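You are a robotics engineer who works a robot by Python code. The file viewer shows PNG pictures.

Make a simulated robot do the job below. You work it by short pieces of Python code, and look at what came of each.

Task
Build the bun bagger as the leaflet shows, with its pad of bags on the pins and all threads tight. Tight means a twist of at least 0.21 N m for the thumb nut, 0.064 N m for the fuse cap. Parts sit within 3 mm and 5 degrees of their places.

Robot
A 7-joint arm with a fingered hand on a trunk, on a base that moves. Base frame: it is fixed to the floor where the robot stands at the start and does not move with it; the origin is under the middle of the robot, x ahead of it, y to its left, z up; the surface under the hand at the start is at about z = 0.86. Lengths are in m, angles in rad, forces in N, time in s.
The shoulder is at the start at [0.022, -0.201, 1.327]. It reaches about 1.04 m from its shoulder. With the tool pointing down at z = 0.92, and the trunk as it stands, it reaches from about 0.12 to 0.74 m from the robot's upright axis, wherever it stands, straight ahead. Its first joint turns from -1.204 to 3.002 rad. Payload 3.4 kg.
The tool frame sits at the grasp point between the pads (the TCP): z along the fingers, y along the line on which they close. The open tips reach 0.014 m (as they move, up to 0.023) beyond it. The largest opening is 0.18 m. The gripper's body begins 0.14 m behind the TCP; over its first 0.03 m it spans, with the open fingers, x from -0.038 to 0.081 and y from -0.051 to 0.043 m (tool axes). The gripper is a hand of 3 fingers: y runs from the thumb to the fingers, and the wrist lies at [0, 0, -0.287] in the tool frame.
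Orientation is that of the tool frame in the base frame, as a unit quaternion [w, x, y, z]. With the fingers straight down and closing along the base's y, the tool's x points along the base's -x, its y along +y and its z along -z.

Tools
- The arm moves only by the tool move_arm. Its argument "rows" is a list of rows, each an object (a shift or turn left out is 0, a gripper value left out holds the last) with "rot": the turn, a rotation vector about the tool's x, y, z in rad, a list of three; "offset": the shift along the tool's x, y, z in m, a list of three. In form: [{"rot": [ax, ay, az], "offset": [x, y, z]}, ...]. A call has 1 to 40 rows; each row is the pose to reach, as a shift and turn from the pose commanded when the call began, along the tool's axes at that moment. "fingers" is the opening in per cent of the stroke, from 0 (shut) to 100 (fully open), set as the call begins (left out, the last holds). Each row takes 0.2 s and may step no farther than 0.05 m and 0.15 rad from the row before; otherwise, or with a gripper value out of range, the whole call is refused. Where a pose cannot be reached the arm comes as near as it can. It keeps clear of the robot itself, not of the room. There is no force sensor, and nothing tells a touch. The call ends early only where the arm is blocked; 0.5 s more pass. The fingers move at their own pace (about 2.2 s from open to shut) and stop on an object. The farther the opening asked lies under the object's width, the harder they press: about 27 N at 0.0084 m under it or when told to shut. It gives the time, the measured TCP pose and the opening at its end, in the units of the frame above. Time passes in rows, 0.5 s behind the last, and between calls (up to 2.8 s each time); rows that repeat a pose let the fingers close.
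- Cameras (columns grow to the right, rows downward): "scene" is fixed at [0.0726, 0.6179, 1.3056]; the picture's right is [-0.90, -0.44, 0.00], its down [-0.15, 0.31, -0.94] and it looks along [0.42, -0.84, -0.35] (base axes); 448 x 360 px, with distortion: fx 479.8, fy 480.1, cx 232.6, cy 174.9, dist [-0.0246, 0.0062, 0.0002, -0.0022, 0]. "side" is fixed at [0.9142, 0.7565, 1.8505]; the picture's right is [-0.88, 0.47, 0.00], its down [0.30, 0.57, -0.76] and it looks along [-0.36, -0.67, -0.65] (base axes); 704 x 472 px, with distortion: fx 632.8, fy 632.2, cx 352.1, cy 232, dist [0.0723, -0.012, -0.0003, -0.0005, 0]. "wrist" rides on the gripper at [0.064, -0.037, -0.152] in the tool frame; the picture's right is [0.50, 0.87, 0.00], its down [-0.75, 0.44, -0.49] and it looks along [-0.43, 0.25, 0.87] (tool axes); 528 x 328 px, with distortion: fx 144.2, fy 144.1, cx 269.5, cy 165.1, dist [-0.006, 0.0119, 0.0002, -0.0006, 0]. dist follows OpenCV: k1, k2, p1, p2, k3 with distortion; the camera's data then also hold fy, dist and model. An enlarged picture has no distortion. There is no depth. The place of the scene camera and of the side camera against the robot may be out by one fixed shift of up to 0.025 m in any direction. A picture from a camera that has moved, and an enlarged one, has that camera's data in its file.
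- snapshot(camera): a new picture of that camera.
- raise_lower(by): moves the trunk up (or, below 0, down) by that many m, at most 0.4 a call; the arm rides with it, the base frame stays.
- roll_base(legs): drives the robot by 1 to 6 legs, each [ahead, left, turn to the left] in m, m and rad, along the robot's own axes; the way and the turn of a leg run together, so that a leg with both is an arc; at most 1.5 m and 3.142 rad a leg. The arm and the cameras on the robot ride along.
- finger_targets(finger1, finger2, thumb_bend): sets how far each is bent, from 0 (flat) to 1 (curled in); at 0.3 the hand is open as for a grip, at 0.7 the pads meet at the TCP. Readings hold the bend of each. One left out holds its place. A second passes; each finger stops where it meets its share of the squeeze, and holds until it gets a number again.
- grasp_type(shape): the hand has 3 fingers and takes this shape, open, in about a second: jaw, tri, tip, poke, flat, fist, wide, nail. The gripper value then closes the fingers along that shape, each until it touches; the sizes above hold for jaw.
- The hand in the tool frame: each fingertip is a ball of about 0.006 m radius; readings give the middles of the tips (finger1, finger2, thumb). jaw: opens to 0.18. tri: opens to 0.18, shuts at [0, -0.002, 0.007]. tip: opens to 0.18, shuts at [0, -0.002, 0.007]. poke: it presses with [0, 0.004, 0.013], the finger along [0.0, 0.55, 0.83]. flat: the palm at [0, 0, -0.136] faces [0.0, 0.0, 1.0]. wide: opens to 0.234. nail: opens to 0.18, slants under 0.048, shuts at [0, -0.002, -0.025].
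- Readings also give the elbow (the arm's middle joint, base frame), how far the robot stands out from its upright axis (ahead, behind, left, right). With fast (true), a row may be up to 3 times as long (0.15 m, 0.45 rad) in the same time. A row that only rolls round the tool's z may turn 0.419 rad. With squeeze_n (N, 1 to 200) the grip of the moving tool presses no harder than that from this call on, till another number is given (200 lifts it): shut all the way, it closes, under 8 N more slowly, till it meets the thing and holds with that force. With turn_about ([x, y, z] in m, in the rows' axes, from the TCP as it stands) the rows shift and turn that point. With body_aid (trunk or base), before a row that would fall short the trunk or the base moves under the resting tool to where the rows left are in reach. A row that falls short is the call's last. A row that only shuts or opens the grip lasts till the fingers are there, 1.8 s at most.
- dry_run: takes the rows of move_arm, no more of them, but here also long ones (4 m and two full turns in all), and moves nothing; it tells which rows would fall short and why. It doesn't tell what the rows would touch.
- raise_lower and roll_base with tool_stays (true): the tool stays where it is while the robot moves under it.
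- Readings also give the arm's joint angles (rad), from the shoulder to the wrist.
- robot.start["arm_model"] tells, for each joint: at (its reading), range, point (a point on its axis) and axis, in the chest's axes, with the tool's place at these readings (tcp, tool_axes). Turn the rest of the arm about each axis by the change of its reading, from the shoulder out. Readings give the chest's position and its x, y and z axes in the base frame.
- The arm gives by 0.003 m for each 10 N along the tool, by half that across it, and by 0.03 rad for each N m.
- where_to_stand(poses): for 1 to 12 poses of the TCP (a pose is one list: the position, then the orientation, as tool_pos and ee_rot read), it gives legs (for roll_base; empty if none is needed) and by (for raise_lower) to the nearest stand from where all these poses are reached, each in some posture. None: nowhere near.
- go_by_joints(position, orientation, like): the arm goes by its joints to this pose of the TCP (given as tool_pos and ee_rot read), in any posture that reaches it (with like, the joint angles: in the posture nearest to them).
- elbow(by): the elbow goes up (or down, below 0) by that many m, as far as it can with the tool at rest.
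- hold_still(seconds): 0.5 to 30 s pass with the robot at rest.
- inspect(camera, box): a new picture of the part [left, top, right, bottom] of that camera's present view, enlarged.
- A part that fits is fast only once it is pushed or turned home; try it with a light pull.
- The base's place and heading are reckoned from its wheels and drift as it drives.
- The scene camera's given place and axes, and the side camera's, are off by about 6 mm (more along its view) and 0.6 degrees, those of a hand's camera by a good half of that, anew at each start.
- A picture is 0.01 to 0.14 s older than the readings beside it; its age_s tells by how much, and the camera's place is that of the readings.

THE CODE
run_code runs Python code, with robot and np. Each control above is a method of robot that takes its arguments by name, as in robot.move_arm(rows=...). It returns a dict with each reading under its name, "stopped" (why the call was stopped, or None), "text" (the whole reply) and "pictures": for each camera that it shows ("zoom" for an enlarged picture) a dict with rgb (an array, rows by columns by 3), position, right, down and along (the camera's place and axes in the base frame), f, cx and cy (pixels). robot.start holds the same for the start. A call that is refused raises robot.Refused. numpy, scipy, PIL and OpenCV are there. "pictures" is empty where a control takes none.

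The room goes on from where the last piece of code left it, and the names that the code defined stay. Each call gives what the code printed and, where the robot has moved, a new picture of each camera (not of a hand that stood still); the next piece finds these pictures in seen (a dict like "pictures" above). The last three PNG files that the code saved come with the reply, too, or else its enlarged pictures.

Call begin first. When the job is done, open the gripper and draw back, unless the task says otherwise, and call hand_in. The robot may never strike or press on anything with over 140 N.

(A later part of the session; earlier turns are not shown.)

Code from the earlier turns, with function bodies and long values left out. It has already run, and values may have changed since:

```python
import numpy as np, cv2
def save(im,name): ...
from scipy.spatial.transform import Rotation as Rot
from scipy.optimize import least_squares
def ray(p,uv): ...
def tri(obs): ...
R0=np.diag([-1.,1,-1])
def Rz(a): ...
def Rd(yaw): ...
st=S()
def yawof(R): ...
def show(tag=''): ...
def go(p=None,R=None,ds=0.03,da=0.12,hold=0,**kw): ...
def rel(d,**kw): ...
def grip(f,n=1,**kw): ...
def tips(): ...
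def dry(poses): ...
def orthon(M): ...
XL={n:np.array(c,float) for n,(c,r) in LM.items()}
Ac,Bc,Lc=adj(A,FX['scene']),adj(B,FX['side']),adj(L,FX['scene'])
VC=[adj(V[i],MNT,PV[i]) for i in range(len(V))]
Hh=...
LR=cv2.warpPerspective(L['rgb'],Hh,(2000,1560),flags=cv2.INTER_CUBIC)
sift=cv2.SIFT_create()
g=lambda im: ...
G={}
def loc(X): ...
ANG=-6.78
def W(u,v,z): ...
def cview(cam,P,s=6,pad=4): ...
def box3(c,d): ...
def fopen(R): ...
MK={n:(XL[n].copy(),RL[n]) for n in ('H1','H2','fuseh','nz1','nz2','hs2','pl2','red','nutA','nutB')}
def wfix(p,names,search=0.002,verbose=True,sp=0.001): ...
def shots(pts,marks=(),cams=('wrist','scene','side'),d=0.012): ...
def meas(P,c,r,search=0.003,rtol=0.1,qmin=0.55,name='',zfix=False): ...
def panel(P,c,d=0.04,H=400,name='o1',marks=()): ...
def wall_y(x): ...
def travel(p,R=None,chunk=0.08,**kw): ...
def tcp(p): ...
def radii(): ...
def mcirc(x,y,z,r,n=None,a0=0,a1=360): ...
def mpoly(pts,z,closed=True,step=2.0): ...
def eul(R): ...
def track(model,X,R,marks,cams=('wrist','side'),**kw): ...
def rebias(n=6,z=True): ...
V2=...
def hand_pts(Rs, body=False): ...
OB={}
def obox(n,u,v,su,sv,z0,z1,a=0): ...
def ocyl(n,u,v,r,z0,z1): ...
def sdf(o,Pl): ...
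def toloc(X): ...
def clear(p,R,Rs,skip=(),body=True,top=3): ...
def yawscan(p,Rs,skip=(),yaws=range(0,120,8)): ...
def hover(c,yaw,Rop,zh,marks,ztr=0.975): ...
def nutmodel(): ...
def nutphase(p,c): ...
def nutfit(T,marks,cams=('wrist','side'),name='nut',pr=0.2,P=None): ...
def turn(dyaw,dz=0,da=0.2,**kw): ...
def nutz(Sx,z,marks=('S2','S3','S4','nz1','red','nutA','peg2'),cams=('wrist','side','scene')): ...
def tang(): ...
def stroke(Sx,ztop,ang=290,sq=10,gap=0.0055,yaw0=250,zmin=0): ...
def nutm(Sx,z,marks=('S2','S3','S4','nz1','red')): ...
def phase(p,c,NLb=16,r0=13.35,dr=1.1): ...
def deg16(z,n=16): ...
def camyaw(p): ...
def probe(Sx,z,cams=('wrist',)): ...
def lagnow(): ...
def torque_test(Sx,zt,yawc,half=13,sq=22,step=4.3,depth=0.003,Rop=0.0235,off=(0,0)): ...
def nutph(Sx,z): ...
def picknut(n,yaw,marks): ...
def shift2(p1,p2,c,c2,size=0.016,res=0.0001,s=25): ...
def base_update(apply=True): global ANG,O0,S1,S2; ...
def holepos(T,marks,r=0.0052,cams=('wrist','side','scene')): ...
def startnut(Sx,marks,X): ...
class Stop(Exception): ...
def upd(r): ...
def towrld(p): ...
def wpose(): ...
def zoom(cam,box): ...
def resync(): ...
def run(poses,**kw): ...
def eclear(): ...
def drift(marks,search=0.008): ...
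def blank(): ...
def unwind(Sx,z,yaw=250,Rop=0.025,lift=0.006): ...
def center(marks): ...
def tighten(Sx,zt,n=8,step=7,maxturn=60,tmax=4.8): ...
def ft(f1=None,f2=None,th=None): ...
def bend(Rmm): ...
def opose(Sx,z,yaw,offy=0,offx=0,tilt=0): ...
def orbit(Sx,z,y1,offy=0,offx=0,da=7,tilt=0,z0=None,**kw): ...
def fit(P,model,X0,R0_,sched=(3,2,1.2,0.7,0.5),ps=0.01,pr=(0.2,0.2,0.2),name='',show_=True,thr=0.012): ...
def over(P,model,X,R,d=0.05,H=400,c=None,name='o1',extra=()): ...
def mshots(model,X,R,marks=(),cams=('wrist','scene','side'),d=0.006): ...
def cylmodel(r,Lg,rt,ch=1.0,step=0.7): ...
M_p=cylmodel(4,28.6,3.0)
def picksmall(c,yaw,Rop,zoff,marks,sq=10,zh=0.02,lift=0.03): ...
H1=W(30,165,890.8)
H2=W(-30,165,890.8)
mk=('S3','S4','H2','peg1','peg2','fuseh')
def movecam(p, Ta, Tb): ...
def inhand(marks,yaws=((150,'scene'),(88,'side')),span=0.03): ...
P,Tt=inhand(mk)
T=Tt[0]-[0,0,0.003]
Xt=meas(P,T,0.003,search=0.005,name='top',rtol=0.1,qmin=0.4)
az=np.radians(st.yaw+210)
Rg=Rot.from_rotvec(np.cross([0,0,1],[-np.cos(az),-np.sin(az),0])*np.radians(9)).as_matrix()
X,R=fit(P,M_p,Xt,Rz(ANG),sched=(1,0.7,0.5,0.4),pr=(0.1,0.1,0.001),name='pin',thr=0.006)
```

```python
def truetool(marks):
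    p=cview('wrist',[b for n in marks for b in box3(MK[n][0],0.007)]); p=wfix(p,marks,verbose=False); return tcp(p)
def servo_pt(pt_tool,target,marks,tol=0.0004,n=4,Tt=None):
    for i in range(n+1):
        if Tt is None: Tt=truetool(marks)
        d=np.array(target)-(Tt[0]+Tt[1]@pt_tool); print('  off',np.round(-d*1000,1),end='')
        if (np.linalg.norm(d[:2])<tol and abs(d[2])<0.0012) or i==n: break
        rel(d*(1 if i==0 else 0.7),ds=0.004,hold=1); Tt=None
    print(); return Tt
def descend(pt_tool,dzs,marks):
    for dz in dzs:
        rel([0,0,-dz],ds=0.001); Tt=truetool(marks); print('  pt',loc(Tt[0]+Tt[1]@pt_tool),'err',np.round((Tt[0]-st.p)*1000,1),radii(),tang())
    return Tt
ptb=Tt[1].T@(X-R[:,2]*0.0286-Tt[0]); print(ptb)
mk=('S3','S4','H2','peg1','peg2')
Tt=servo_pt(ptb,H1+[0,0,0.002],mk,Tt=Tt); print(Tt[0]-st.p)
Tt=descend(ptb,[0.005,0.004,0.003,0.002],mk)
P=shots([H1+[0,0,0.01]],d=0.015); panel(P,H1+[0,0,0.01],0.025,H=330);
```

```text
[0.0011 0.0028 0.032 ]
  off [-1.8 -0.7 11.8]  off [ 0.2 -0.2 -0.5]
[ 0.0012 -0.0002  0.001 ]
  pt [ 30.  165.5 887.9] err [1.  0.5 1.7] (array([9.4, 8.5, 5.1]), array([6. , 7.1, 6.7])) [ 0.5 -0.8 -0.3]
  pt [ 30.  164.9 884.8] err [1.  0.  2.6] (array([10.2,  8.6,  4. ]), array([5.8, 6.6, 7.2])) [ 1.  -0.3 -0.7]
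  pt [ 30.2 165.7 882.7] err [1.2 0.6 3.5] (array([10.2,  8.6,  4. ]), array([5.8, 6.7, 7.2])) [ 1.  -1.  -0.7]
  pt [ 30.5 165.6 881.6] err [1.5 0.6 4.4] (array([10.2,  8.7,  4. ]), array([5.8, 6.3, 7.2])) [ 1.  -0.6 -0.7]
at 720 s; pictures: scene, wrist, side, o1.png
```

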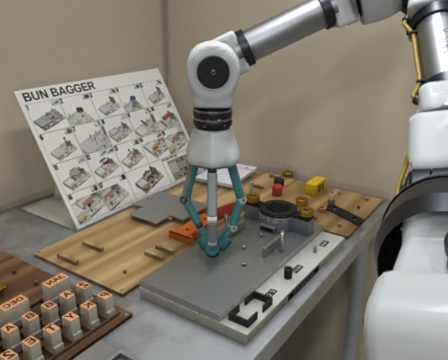

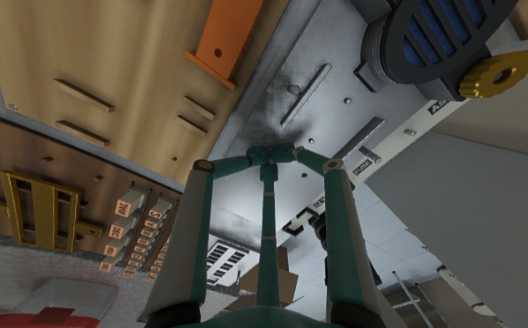

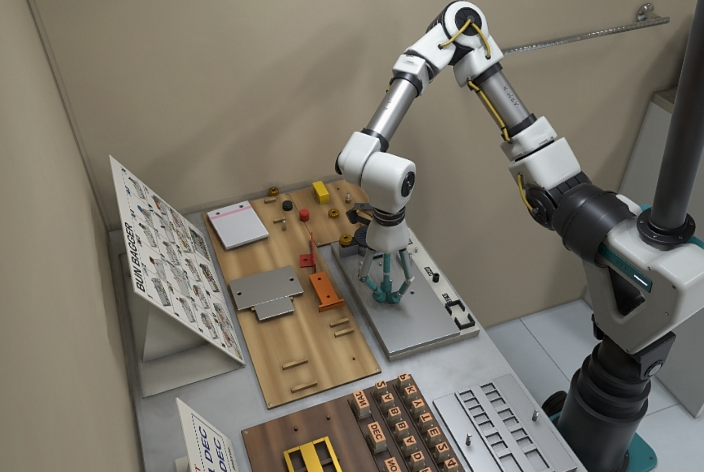

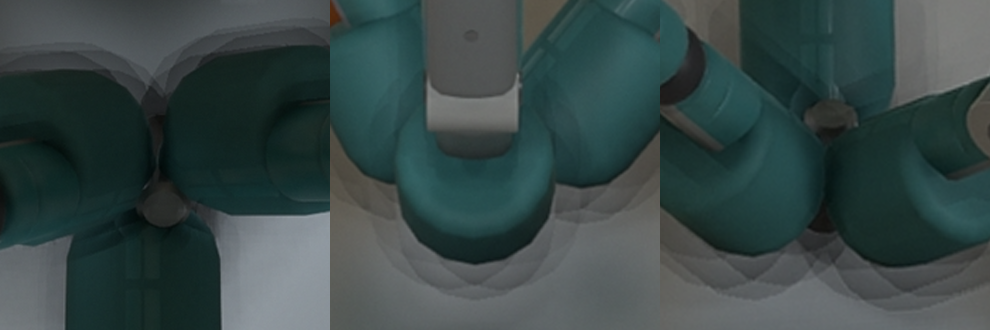

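```python
rel([0,0,0.002]); grip(fopen(0.02),n=3); rel([0,0,0.025],ds=0.006,hold=1)
def pintop(Hx,z,marks):
    T=np.array([Hx[0],Hx[1],z]); P=shots([T,T-[0,0,0.015]],marks,d=0.008); X=meas(P,T,0.003,search=0.004,name='pin top',rtol=0.1,qmin=0.45); return X,P
X,P=pintop(H1,0.911,mk); panel(P,H1+[0,0,0.01],0.02,H=330,marks=[X,H1]);
```

```text
wfix [ 0.3 -0.5 -0.5  0.1 -0.2  0.3] {'S3': 0.05, 'S4': 0.07, 'H2': 0.06, 'peg1': 0.09}
pin top loc [ 29.2 165.6 911. ] {'wrist': ((3.0), 0.76, 0.26), 'side': ((3.5), 0.5, 0.26)}
at 724 s; pictures: scene, wrist, side, o1.png
```

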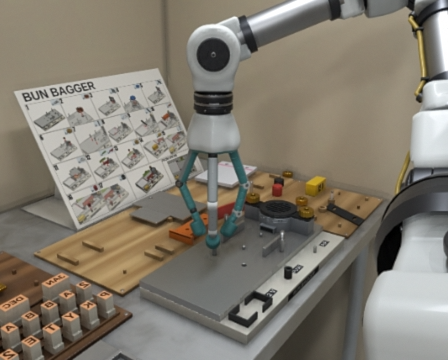

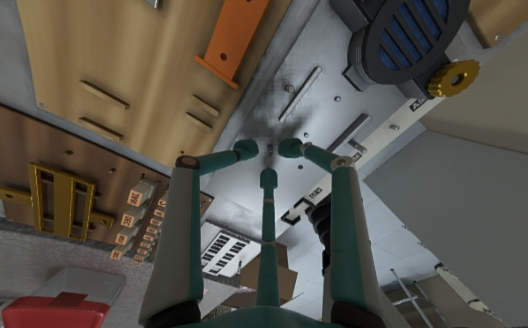

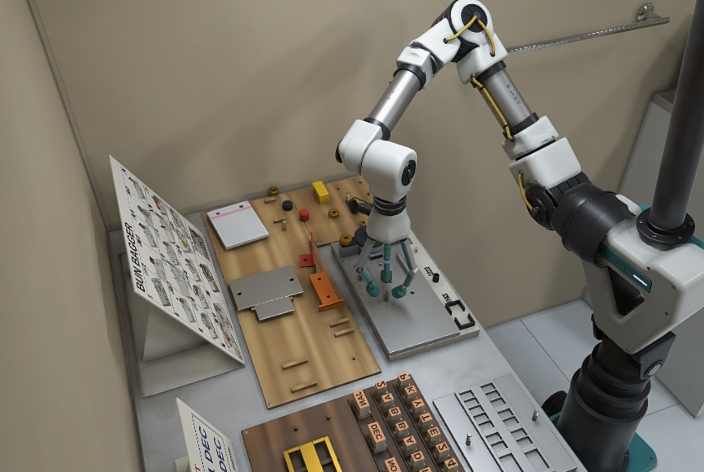

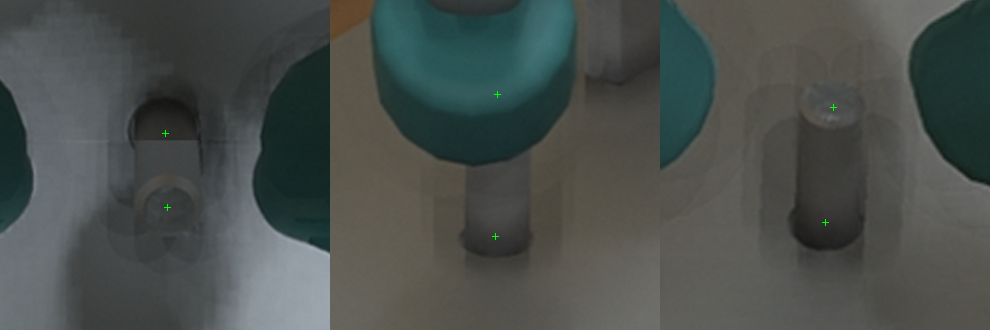

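```python
go([H1[0],H1[1],0.97]); upd(robot.grasp_type(shape='poke')); rel([0,0,0],hold=3,squeeze_n=200); print(tips(),st.r['bend'])
travel([H1[0],H1[1],0.97],120-90); rel([0,0,0],hold=1); print(st.yaw)
c=st.p-[0,0,0.0]; P=shots([c,c+[0,0,0.04]],cams=('scene','side'),d=0.04)
save(panel(P,c+[0,0,0.02],0.06,H=450,name=None,marks=[st.p,st.p+st.R@[0,0.004,0.013],st.p+st.R@[0,-0.006,0.007],st.p+st.R@[0,0,0.017]]),'o1')
```

```text
[[ 0.014   0.0078 -0.0461]
 [-0.013   0.0067 -0.046 ]
 [-0.0002  0.0005  0.0073]] [0.74, 0.75, 0.7]
30
at 730 s; pictures: scene, wrist, side, o1.png
```

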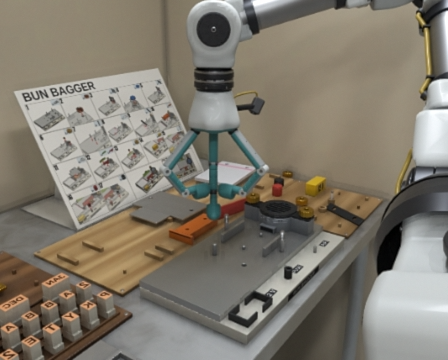

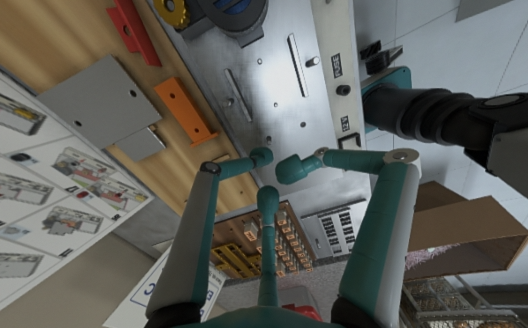

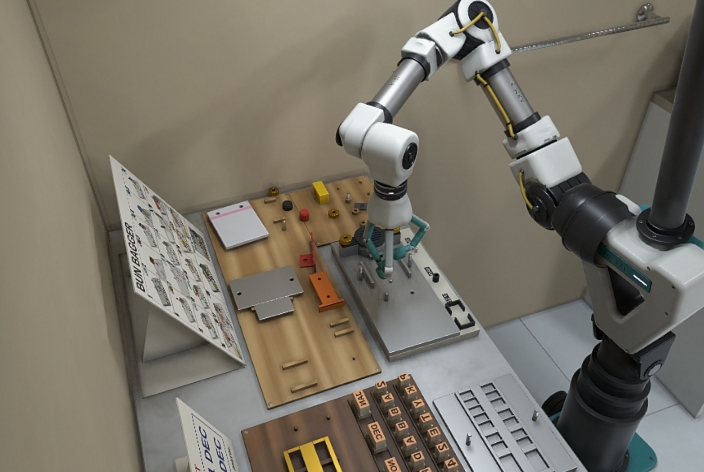

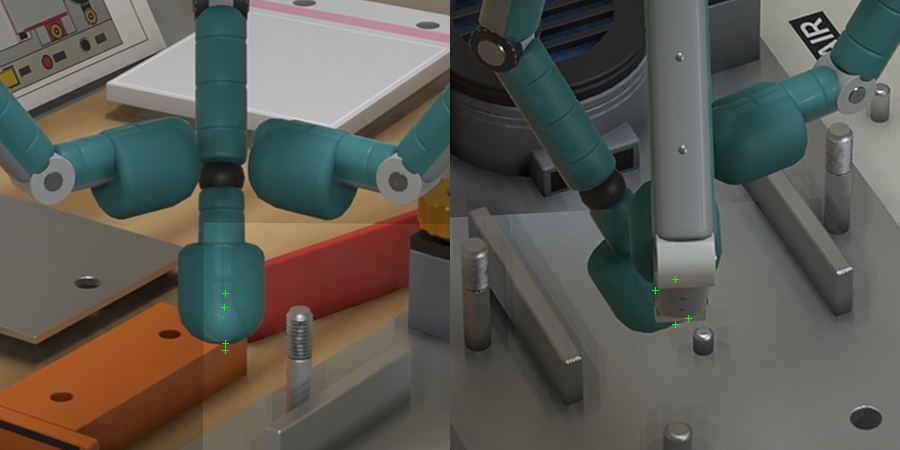

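```python
def poke(Hx,ztop,marks,fmax=0.009,step=0.002,yaw=None):
    p=np.array([Hx[0],Hx[1],ztop+0.024])+st.R@[0,0.008,0]; go(p,ds=0.012,hold=2); center(marks); go(p-[0,0,0.005],hold=1)
    for i in range(12):
        rel([0,0,-step],ds=0.001); e=st.mp-st.p; print('  cmd %.1f z %.1f err'%(st.p[2]*1000,st.mp[2]*1000),np.round(e*1000,1),np.round(tips()[2]*1000,1))
        if e[2]>fmax or abs(tips()[2][1])>0.007: break
    go(p+[0,0,0.015],ds=0.006,hold=1)
poke(H1,0.9113,mk)
X,P=pintop(H1,0.908,mk); panel(P,H1+[0,0,0.01],0.02,H=330,marks=[X,H1]);
```

```text
tcp err [0.1 0.1 1.8]
  cmd 928.3 z 928.4 err [-0.2  0.8  0.1] [-0.2  0.5  7.3]
  cmd 926.3 z 925.5 err [-0.4  0.2 -0.8] [-0.2  0.5  7.3]
  cmd 924.3 z 924.9 err [0.4 0.1 0.6] [0.1 0.8 8.5]
  cmd 922.3 z 923.8 err [0.3 0.7 1.5] [0.4 0.6 6.8]
  cmd 920.3 z 922.3 err [-0.7  0.8  2. ] [0.4 0.6 6.8]
  cmd 918.3 z 921.2 err [-0.6  0.8  2.9] [0.4 0.6 6.8]
  cmd 916.3 z 919.3 err [-0.9  1.2  3. ] [0.2 1.6 6.4]
  cmd 914.3 z 919.4 err [-1.   1.3  5.1] [0.2 1.6 6.4]
  cmd 912.3 z 915.1 err [-2.3  2.9  2.8] [-0.5  1.5  7.4]
  cmd 910.3 z 914.6 err [-2.3  2.8  4.3] [0.7 1.3 7.1]
  cmd 908.3 z 913.2 err [-1.1  2.7  4.9] [-0.1  0.7  7.5]
  cmd 906.3 z 911.1 err [-3.   3.9  4.8] [-0.1  0.7  7.5]
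wfix [-1.1 -0.8  0.7  0.1  0.2  0.9] {'S4': 0.05, 'H2': 0.04}
pin top loc [ 30.9 164.3 908. ] {'wrist': ((2.9), 0.72, 0.36), 'scene': ((2.7), 0.51, 0.36)}
at 743 s; pictures: scene, wrist, side, o1.png
```

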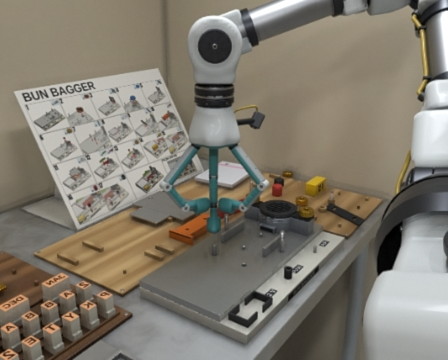

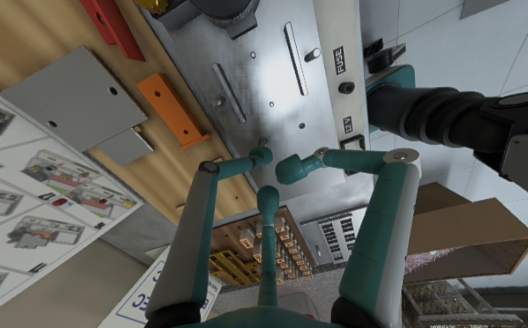

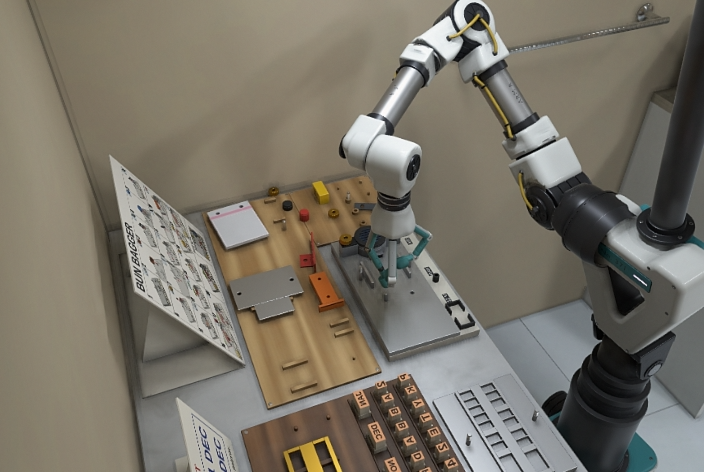

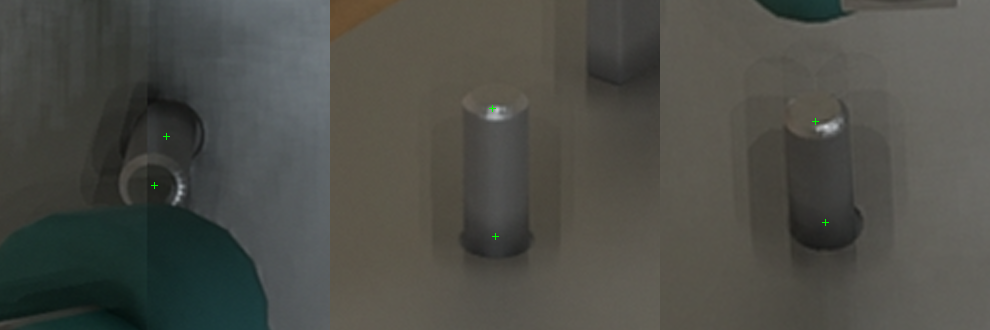

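```python
M_pt=cylmodel(4,14,3.0); M_ptop=lambda c:M_pt(c)[np.r_[0:24,38:len(M_pt(c))]]
def pintop(Hx,z,marks):
    T=np.array([Hx[0],Hx[1],z]); P=shots([T,T-[0,0,0.015]],marks,d=0.008); X,R=fit(P,M_ptop,T,Rz(ANG),sched=(2,1.2,0.7,0.4),pr=(0.05,0.05,0.001),name='pin top'); return X,R,P
X,R=fit(P,M_ptop,X+[0,0,0.001],Rz(ANG),sched=(1.2,0.7,0.4),pr=(0.05,0.05,0.001),name='pin top')
def poke(Hx,ztop,marks,fmax=0.009,step=0.002,offy=0.003,n=12):
    p=np.array([Hx[0],Hx[1],ztop+0.024])+st.R@[0,offy,0]; go(p,ds=0.012,hold=2); center(marks); go(p-[0,0,0.006],hold=1); e0=st.mp-st.p
    for i in range(n):
        rel([0,0,-step],ds=0.001); e=st.mp-st.p-e0*[1,1,0]; et=st.R.T@e; print('  cmd %.1f z %.1f err(tool)'%(st.p[2]*1000,st.mp[2]*1000),np.round(et*1000,1),np.round(tips()[2]*1000,1))
        if e[2]>fmax or np.hypot(*e[:2])>0.0028: break
    go(p+[0,0,0.015],ds=0.006,hold=1)
poke(X,X[2],mk)
X,R,P=pintop(H1,0.908,mk); over(P,M_ptop,X,R,0.02,H=330,c=H1+[0,0,0.01]);
```

```text
pin top loc [ 30.8 164.  909.6] rot [0.62 2.45 0.01] {'wrist': '36/54', 'scene': '35/54', 'side': '28/54'}
tcp err [ 1.8 -0.3 -0.5]
  cmd 925.6 z 926.7 err(tool) [-0.4  0.8 -1.1] [ 0.1 -0.5  7.1]
  cmd 923.6 z 925.5 err(tool) [ 0.   0.7 -1.9] [ 0.1 -0.5  7.1]
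  cmd 921.6 z 923.4 err(tool) [ 0.7  0.3 -1.8] [0.6 2.2 7.6]
  cmd 919.6 z 922.9 err(tool) [-1.1  1.9 -3.3] [0.1 0.7 7.4]
  cmd 917.6 z 920.9 err(tool) [ 0.5  1.9 -3.3] [0.1 0.7 7.4]
  cmd 915.6 z 920.8 err(tool) [ 0.8  2.1 -5.2] [0.1 0.7 7.4]
  cmd 913.6 z 920.3 err(tool) [-0.9  3.1 -6.7] [0.1 0.7 7.4]
wfix [ 0.8 -1.  -0.4 -0.1 -0.1  0.1] {'S4': 0.0, 'H2': 0.02}
pin top loc [ 30.8 163.9 907.6] rot [1.51 2.42 0.03] {'wrist': '30/54', 'scene': '32/54', 'side': '28/54'}
at 752 s; pictures: scene, wrist, side, o1.png
```

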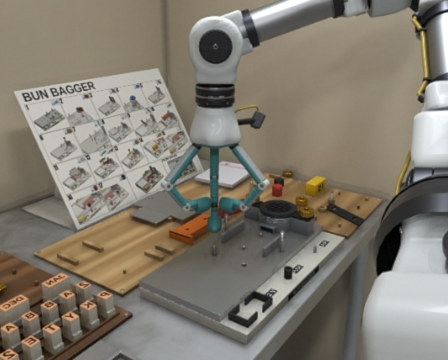

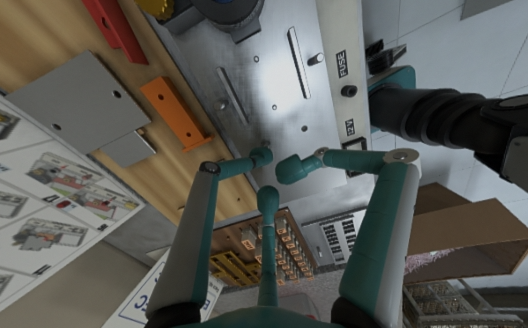

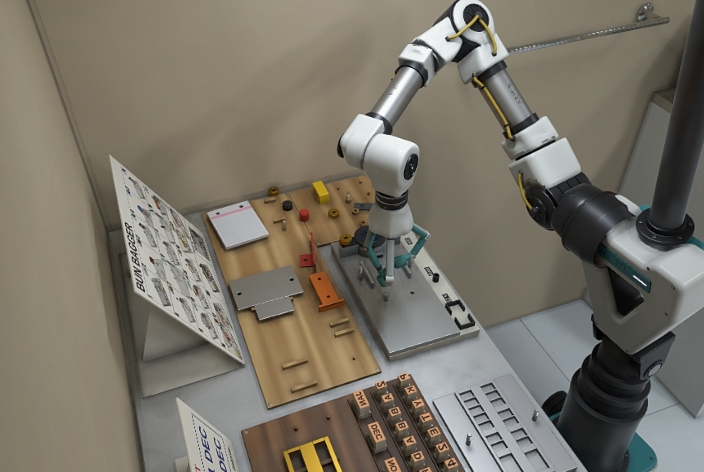

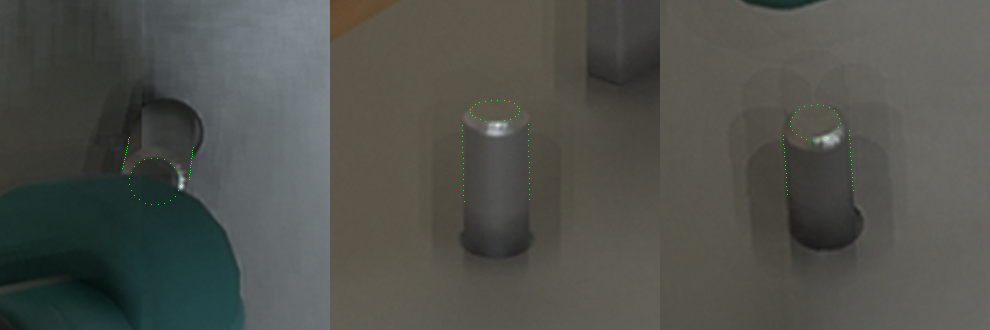

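```python
def poke(Hx,ztop,marks,fmax=0.009,step=0.0025,offy=0.002,n=10,lat=0.006):
    p=np.array([Hx[0],Hx[1],ztop+0.024])+st.R@[0,offy,0]; go(p,ds=0.012,hold=2); center(marks); go(p-[0,0,0.008],hold=1); e0=st.mp-st.p; out=[]
    for i in range(n):
        rel([0,0,-step],ds=0.001); e=st.mp-st.p-e0*[1,1,0]; et=st.R.T@e; out.append('z %.1f e %s'%(st.mp[2]*1000,np.round(et*1000,1)))
        if e[2]>fmax or np.hypot(*e[:2])>lat: break
    print(' | '.join(out)); go(p+[0,0,0.015],ds=0.006,hold=1)
poke(X,X[2],mk); X,R,P=pintop(H1,0.9075,mk); PIN1=X
go([st.p[0],st.p[1],0.98]); upd(robot.grasp_type(shape='jaw')); grip(fopen(0.019),n=8)
MK.pop('H1'); ocyl('P1',30,165,4,890,907.6)
c=G['pinB'][0]; picksmall(c,148,0.018,0.0035,('pad1','pad2','red','nutA')); OB.pop('pinB')
go([st.p[0],st.p[1],0.985]); travel([H2[0],H2[1],0.985],150); go([H2[0],H2[1],0.94],ds=0.01,hold=2); print(radii(),tang())
mk=('S3','S4','peg1','peg2','fuseh')
P,Tt=inhand(mk); T=Tt[0]-[0,0,0.002]; Xt=meas(P,T,0.003,search=0.005,name='top',rtol=0.1,qmin=0.4)
X,R=fit(P,M_p,Xt,Rz(ANG),sched=(1.5,1,0.7,0.5,0.4),pr=(0.1,0.1,0.001),name='pin',thr=0.006); print(loc(X-R[:,2]*0.0286)); over(P,M_p,X,R,0.022,c=X-[0,0,0.014],H=330);
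```

```text
tcp err [-1.2  0.5 -0.1]
z 923.7 e [-0.4 -1.1 -2.6] | z 922.6 e [-1.5 -1.1 -4. ] | z 922.6 e [-1.6 -0.7 -6.5] | z 922.9 e [-0.7  0.8 -9.3]
wfix [-0.  -1.1  0.2  0.   0.   0.3] {'S4': 0.02, 'H2': 0.01}
pin top loc [ 30.6 164.5 907.4] rot [-0.08  2.13 -0.  ] {'wrist': '25/54', 'scene': '28/54', 'side': '37/54'}
wfix [ 0.  -1.   0.4 -0.9 -0.7 -0.3] {'pad1': 0.13, 'pad2': 0.18, 'red': 0.04}
tcp err [-0.3 -0.5 -2.2] yaw 148.0 elbow 0.18
(array([7.5, 8. , 6.9]), array([6.8, 7.5, 5.1]))
(array([9.2, 7.3, 6.9]), array([6.8, 7. , 5.1])) [ 1.6 -0.1  0.6]
(array([7.2, 7.3, 7.2]), array([6.9, 7. , 7.2])) [-0.1 -0.1 -0.1]
Traceback (most recent call last):
  File "code85", line 14, in <module>
    P,Tt=inhand(mk); T=Tt[0]-[0,0,0.002]; Xt=meas(P,T,0.003,search=0.005,name='top',rtol=0.1,qmin=0.4)
         ~~~~~~^^^^
  File "code78", line 9, in inhand
    turn(y-st.yaw,da=0.15); rel([0,0,0],hold=1); T=st.p-[0,0,0.003]; P=shots([T,T-[0,0,span]],marks,('wrist',cam),d=0.01); Tt=tcp(P['wrist'])
    ~~~~^^^^^^^^^^^^^^^^^^
  File "code58", line 10, in turn
    st.yaw+=dyaw; return r
                         ^
UnboundLocalError: cannot access local variable 'r' where it is not associated with a value
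at 788 s; pictures: scene, wrist, side, 1952_zoom.png, 1953_zoom.png, 1954_zoom.png
```

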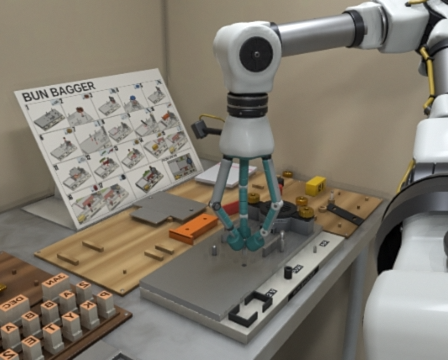

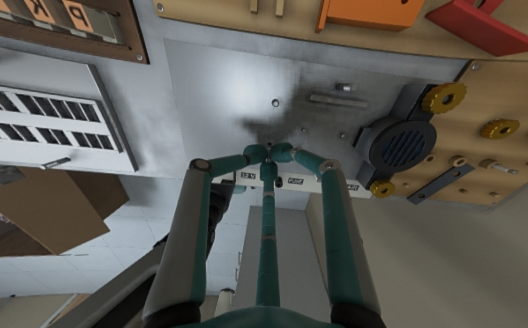

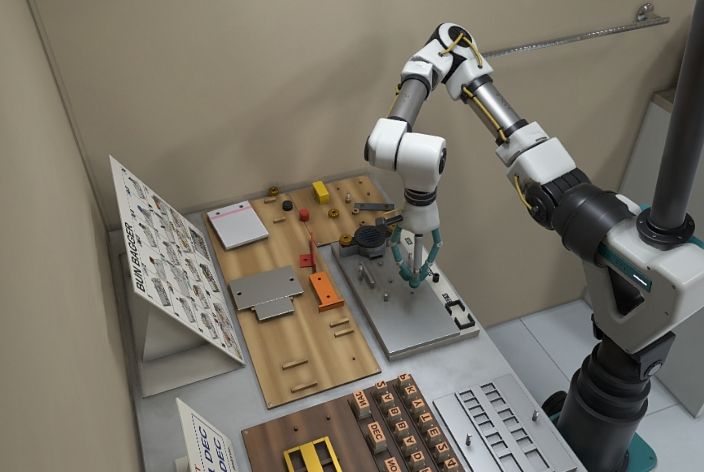

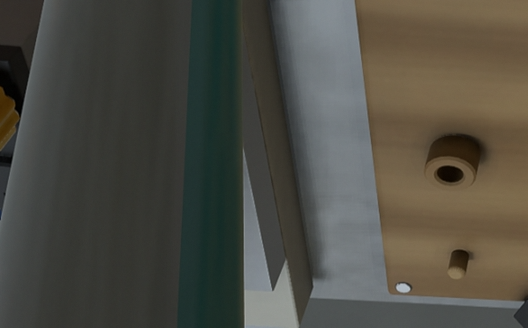

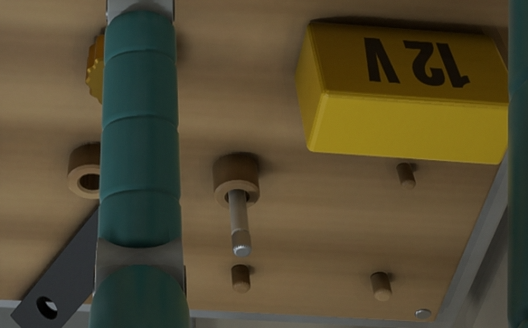

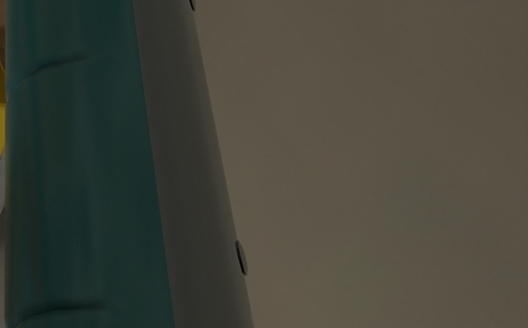

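```python
blank()
_turn=turn
def turn(dyaw,dz=0,da=0.2,**kw):
    if abs(dyaw)<1e-6: return st.r
    return _turn(dyaw,dz,da,**kw)
P,Tt=inhand(mk); T=Tt[0]-[0,0,0.002]; Xt=meas(P,T,0.003,search=0.005,name='top',rtol=0.1,qmin=0.4)
X,R=fit(P,M_p,Xt,Rz(ANG),sched=(1.5,1,0.7,0.5,0.4),pr=(0.1,0.1,0.001),name='pin',thr=0.006); print(loc(X-R[:,2]*0.0286),loc(Tt[0])); over(P,M_p,X,R,0.022,c=X-[0,0,0.014],H=330);
```

```text
wfix [ 1.  -1.2 -0.1  0.6  0.1 -1.2] {'S3': 0.13, 'S4': 0.1, 'peg1': 0.37, 'fuseh': 0.0}
wfix [-0.  -0.2  0.1 -0.   0.   0.2] {'S3': 0.01, 'S4': 0.01}
top loc [-29.5 164.9 939.9] {'side': ((3.3), 0.43, 0.22), 'wrist': ((3.1), 0.85, 0.22)}
pin loc [-28.9 164.6 940. ] rot [1.68 0.3  0.  ] {'scene': '31/110', 'side': '13/110', 'wrist': '9/110'}
[-29.  165.4 911.5] [-29.1 165.5 942.4]
at 791 s; pictures: scene, wrist, side, o1.png
```

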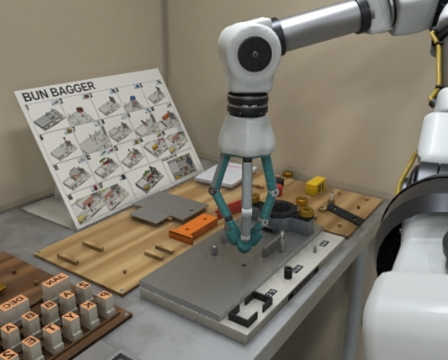

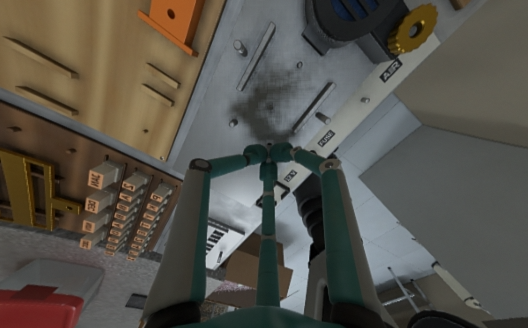

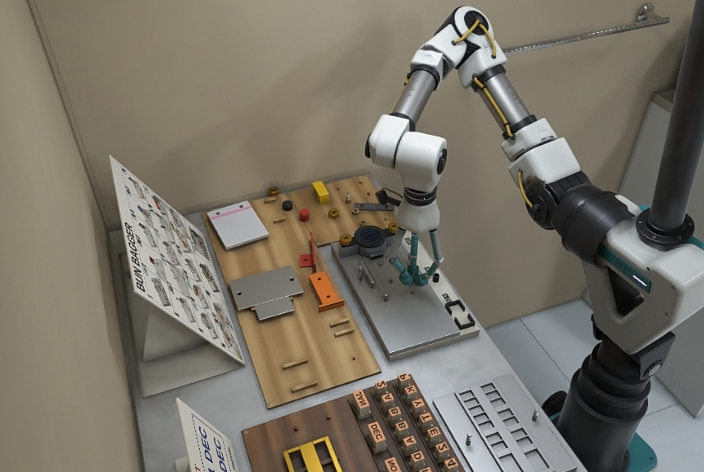

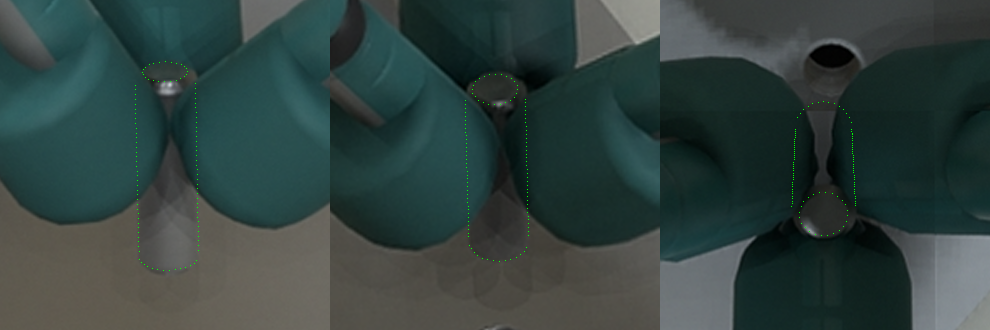

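```python
blank()
ptb=Tt[1].T@(X-R[:,2]*0.0286-Tt[0]); mk=('S3','S4','peg1','peg2','fuseh','nz1','nz2')
Tt=servo_pt(ptb,H2+[0,0,0.002],mk,Tt=Tt); print(Tt[0]-st.p)
Tt=descend(ptb,[0.005,0.005,0.003],mk)
rel([0,0,0.0015]); grip(fopen(0.02),n=3); rel([0,0,0.03],ds=0.006,hold=1)
X,R,P=pintop(H2,0.9115,mk)
if 0.906<X[2]<0.915:
    go([H2[0],H2[1],0.97]); upd(robot.grasp_type(shape='poke')); rel([0,0,0],hold=3,squeeze_n=200); turn(30-st.yaw)
    poke(X,X[2],mk); X,R,P=pintop(H2,0.908,mk); PIN2=X
over(P,M_ptop,X,R,0.02,H=330,c=H2+[0,0,0.01]);
```

```text
off [ 1.   0.3 18.7]  off [-0.4  0.8 -0. ]  off [-1.  -0.1 -0.4]  off [ 0.2 -0.5 -0.2]  off [ 0.4  0.1 -0. ]
[0.0005 0.0006 0.002 ]
  pt [-29.6 165.1 888.1] err [0.5 0.5 2.3] (array([7.2, 6.8, 7.8]), array([6.9, 7.3, 6.9])) [-0.1  0.3 -0.4]
  pt [-29.2 165.3 884.1] err [1.  0.7 3.3] (array([7.2, 7.2, 7.4]), array([6.9, 7.5, 7.5])) [-0.1  0.5 -0.2]
  pt [-29.3 166.  882.8] err [0.9 1.4 5. ] (array([7.2, 7.2, 7.4]), array([6.9, 7.5, 7.5])) [-0.1  0.5 -0.2]
wfix [ 1.  -0.5  0.7  0.2 -1.1 -0.7] {'S3': 0.1, 'S4': 0.12, 'peg1': 0.56, 'nz2': 0.08}
pin top loc [-29.2 164.5 911.3] rot [1.95 1.74 0.03] {'wrist': '30/54', 'scene': '5/54', 'side': '23/54'}
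tcp err [0.2 0.3 1.5]
z 927.0 e [ 0.   1.4 -2.2] | z 927.0 e [-1.1  1.8 -4.7] | z 923.4 e [-0.2  3.  -3.6] | z 922.1 e [-1.8  2.7 -4.8] | z 921.4 e [-1.   1.9 -6.6] | z 921.5 e [-0.9  2.1 -9.2]
wfix [ 0.2  0.3  0.5  0.4 -0.2  2.1] {'S3': 0.05, 'S4': 0.04, 'fuseh': 0.02, 'nz1': 0.02, 'nz2': 0.08}
pin top loc [-29.3 164.4 907.5] rot [0.15 1.84 0.  ] {'wrist': '30/54', 'scene': '35/54', 'side': '33/54'}
at 816 s; pictures: scene, wrist, side, o1.png
```

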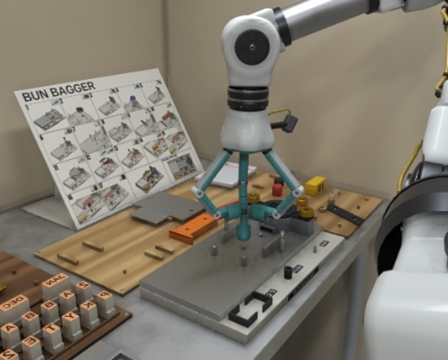

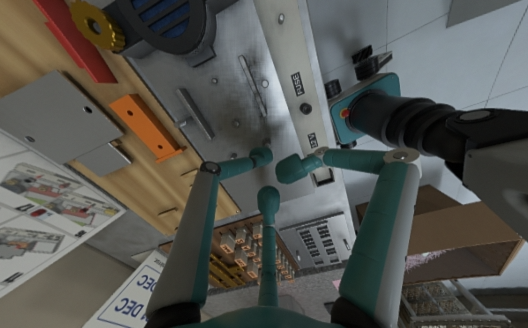

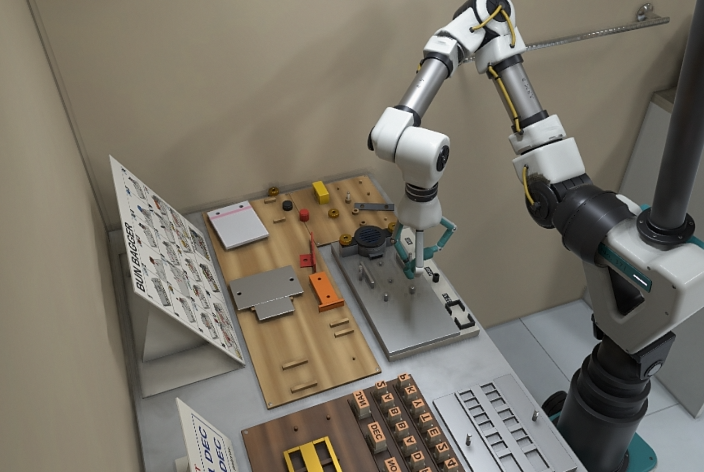

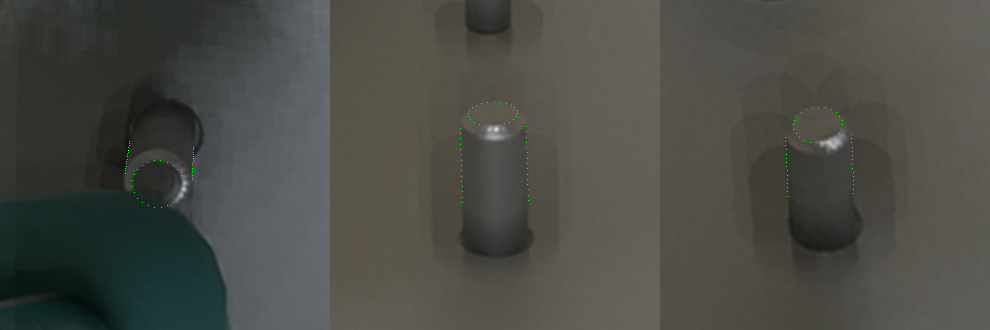

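```python
MK.pop('H2',None); ocyl('P2',-30,165,4,890,907.6)
go([st.p[0],st.p[1],0.99]); upd(robot.grasp_type(shape='jaw'))
# leaflet plane from matched features
def leafpts():
    k2,d2=sift.detectAndCompute(g(VC[10]['rgb']),None); k3,d3=sift.detectAndCompute(g(LR),None); Hi=np.linalg.inv(Hh)
    ms=[m for m,n in cv2.BFMatcher().knnMatch(d2,d3,k=2) if m.distance<0.7*n.distance]; out=[]
    for m in ms:
        a=cv2.perspectiveTransform(np.float32([[k3[m.trainIdx].pt]]),Hi)[0,0]; X,e=tri([(Lc,a),(VC[10],k2[m.queryIdx].pt)])
        if e.max()<0.0005: out.append(X)
    return np.array(out)
g=lambda im:cv2.cvtColor(im,cv2.COLOR_RGB2GRAY)
LP=leafpts(); s=least_squares(lambda x:LP[:,0]-(x[0]+x[1]*LP[:,1]+x[2]*(LP[:,2]-0.86)),[0.72,0,0.5],loss='cauchy',f_scale=0.001); print(len(LP),s.x)
nl=np.array([1,-s.x[1],-s.x[2]]); dl=s.x[0]-s.x[2]*0.86
LC=[]
for uv in ((27,175),(884,40),(1160,650),(410,1000)):
    o,d=ray(Lc,uv); LC.append(o+d*(dl-nl@o)/(nl@d))
LC=np.array(LC); print(LC)
def obox3(n,cn):
    l=toloc(cn); ex=l[1]-l[0]; ez=l[0]-l[3]; sx,sz=np.linalg.norm(ex),np.linalg.norm(ez); ex/=sx; ez/=sz; ey=np.cross(ez,ex); OB[n]=('b',l.mean(0)+ey*2,np.array([sx/2,2,sz/2]),orthon(np.stack([ex,ey,ez],1)))
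obox3('leaflet',LC)
wl=toloc([[0.0,wall_y(0.0),0],[0.9,wall_y(0.9),0]]); a=np.degrees(np.arctan2(*(wl[1]-wl[0])[[1,0]])); m_=wl.mean(0); obox('wall',m_[0]+50*np.sin(np.radians(a)),m_[1]-50,3000,100,0,2000,a)
M_pad=np.vstack([mcirc(30,-56,0,4.93),mcirc(-30,-56,0,4.93),mpoly([(52.3,71.4),(-52.3,71.4),(-52.3,-71.4),(52.3,-71.4)],-0.2,step=3)])
cp=(XL['pad1']+XL['pad2'])/2+Rz(-0.8)@[0,0.056,0]
Xp,Rp=fit({'side':Bc,'scene':Ac,'10':VC[10],'w':V2[0]},M_pad,cp,Rz(-0.8),name='pad'); print(Xp,yawof(Rp@R0))
i0=over({'side':Bc,'scene':Ac,'10':VC[10]},M_pad,Xp,Rp,0.1,H=400)
yp=180+yawof(Rp@R0); pg=Xp+Rp@[0,0.010,0]; pg[2]=0.8837+0.005
print(clear(pg,Rd(yp),78,skip=('pad',),top=4)); print(dry([(np.array([0.5,-0.2,0.99]),Rd(110)),(pg+[0,0,0.08],Rd(yp)),(pg,Rd(yp))]))
```

```text
670 [0.7502 0.119  0.5819]
[[ 0.8994 -0.0347  1.1236]
 [ 0.8497 -0.4507  1.1233]
 [ 0.7014 -0.4337  0.8648]
 [ 0.75   -0.017   0.8631]]
pad loc [ 260.9 -200.8  883.9] rot [-0.21 -0.14  6.78] {'side': '123/210', 'scene': '135/210', '10': '97/210', 'w': '18/210'}
[ 0.6208 -0.409   0.8839] -0.7609239592376512
[(7.5, 'leaflet', 0), (47.5, 'knob', 1), (58.2, 'wall', 3), (64.2, 'nutwall', 1)]
every row is in reach
fingertips at the last pose, as now bent (base frame): [[0.698, -0.446, 0.879], [0.54, -0.444, 0.879], [0.621, -0.303, 0.88]]
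at 818 s; pictures: scene, wrist, side, o1.png
```

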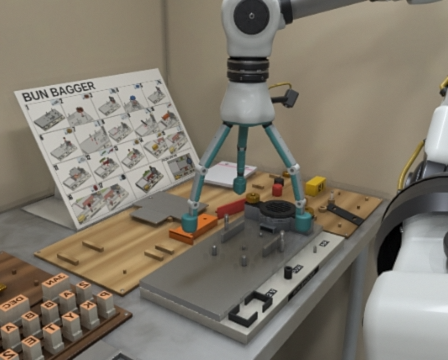

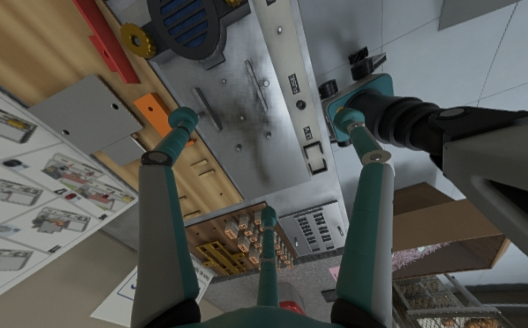

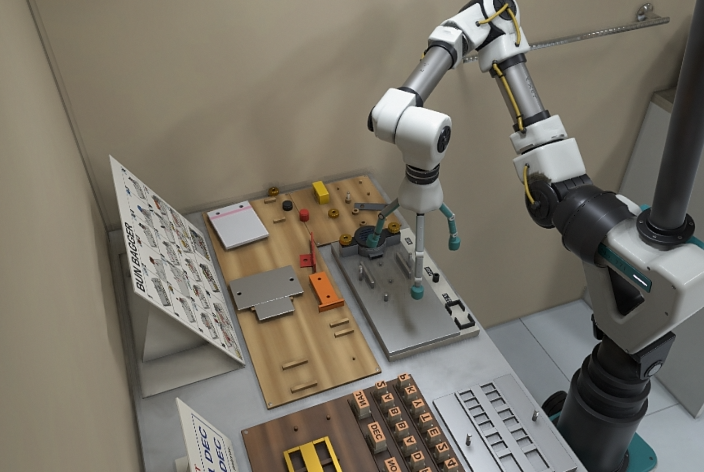

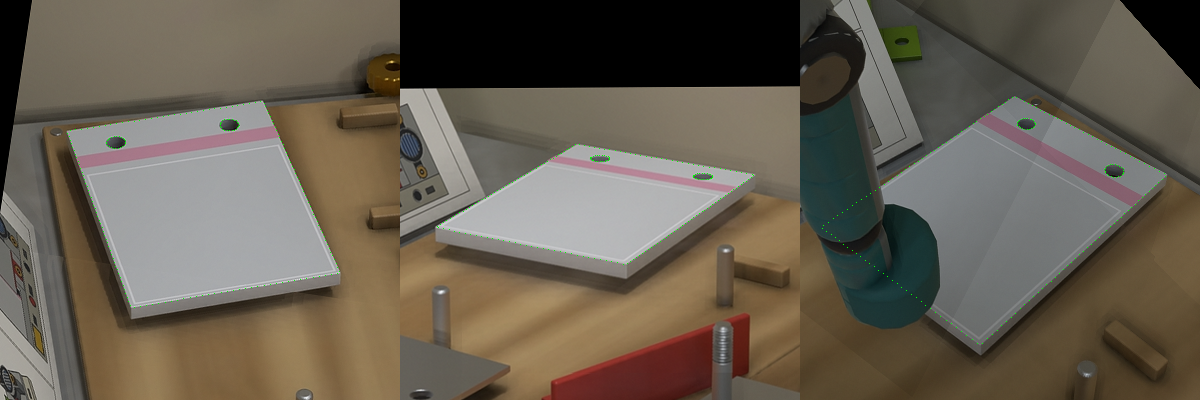

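```python
blank()
travel([0.52,-0.25,0.98],yp,fingers=fopen(0.075)); e,p=hover(pg,yp,0.075,0.915,('pad1','pad2','pl2','red')); st.p=st.p+e; show()
go(pg+[0,0,0.014],ds=0.005,hold=1); center(('pad1','pad2')); go(pg,ds=0.004,hold=1); show(); print(radii())
P=shots([Xp],cams=('scene','side'),d=0.085); panel(P,Xp,0.11,H=450);
```

```text
wfix [-0.8 -2.  -0.3 -0.5 -0.1 -0.2] {'pad1': 0.03, 'pad2': 0.05, 'red': 0.02}
tcp err [-0.8 -0.1 -1.5] yaw 179.3 elbow 0.25
 t 830.6 pos [ 0.6185 -0.3981  0.9145] err mm [-1.7  1.   1. ] rot err deg [ 0.34 -0.   -0.03] yaw 179.2 w 0.1363 bend [0.39, 0.4, 0.4] q [-0.723, 2.196, 0.433, 0.627, -0.887, 1.543, -2.1]
tcp err [-0.   1.1  0.1]
 t 832.7 pos [ 0.6203 -0.3988  0.888 ] err mm [-0.7  0.1 -0.7] rot err deg [0.34 0.11 0.09] yaw 179.3 w 0.1363 bend [0.39, 0.4, 0.4] q [-0.757, 2.185, 0.433, 0.644, -0.876, 1.497, -2.094]
(array([77. , 74.5, 76.9]), array([7.2, 6.6, 7.4]))
at 833 s; pictures: scene, wrist, side, o1.png
```

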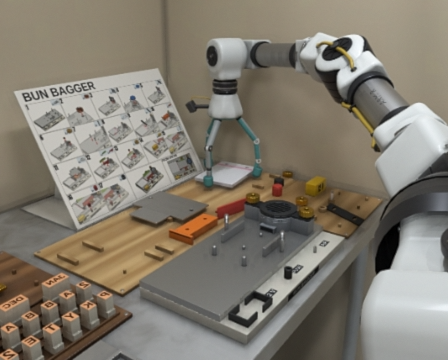

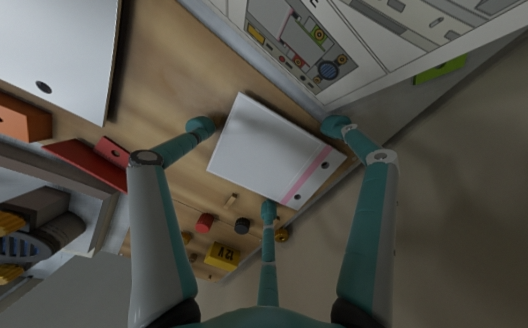

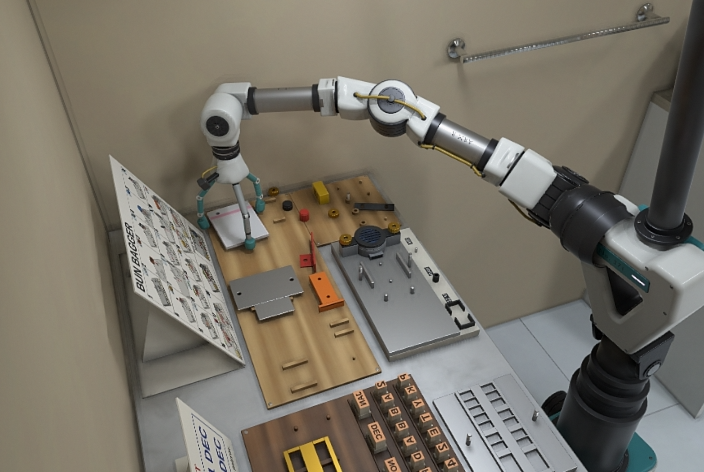

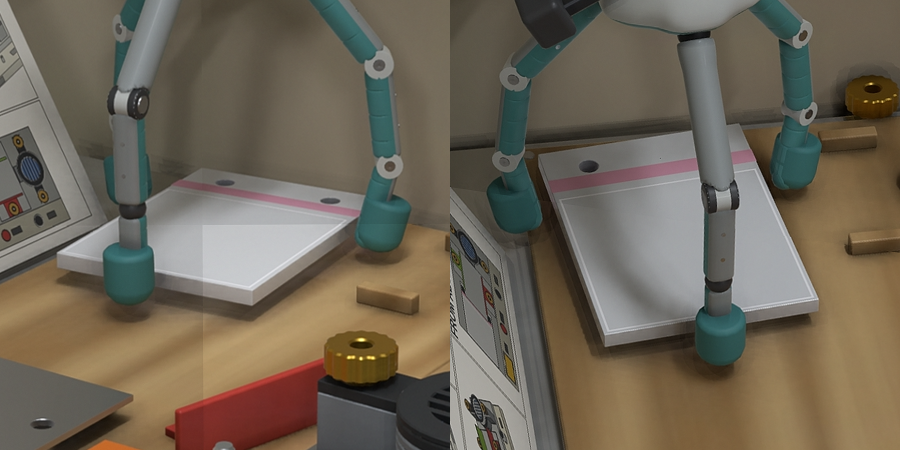

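```python
blank()
grip(0,n=10,squeeze_n=7); print(radii(),tang())
rel([0,0,0.016],ds=0.003,hold=2); print(radii(),tang())
X,R,P=track(M_pad,Xp+[0,0,0.016],Rp,(),cams=('scene','side'),name='pad'); over(P,M_pad,X,R,0.1,H=400);
```

```text
(array([66.2, 65.4, 63. ]), array([7.6, 7.3, 7.1])) [-0.5 -0.2 -0.6]
(array([65.4, 65.4, 63. ]), array([6.8, 7.3, 7.1])) [ 0.6 -0.2 -0.6]
pad loc [ 262.3 -204.1  899.1] rot [-0.2   0.02  7.33] {'scene': '96/210', 'side': '106/210'}
at 837 s; pictures: scene, wrist, side, o1.png
```

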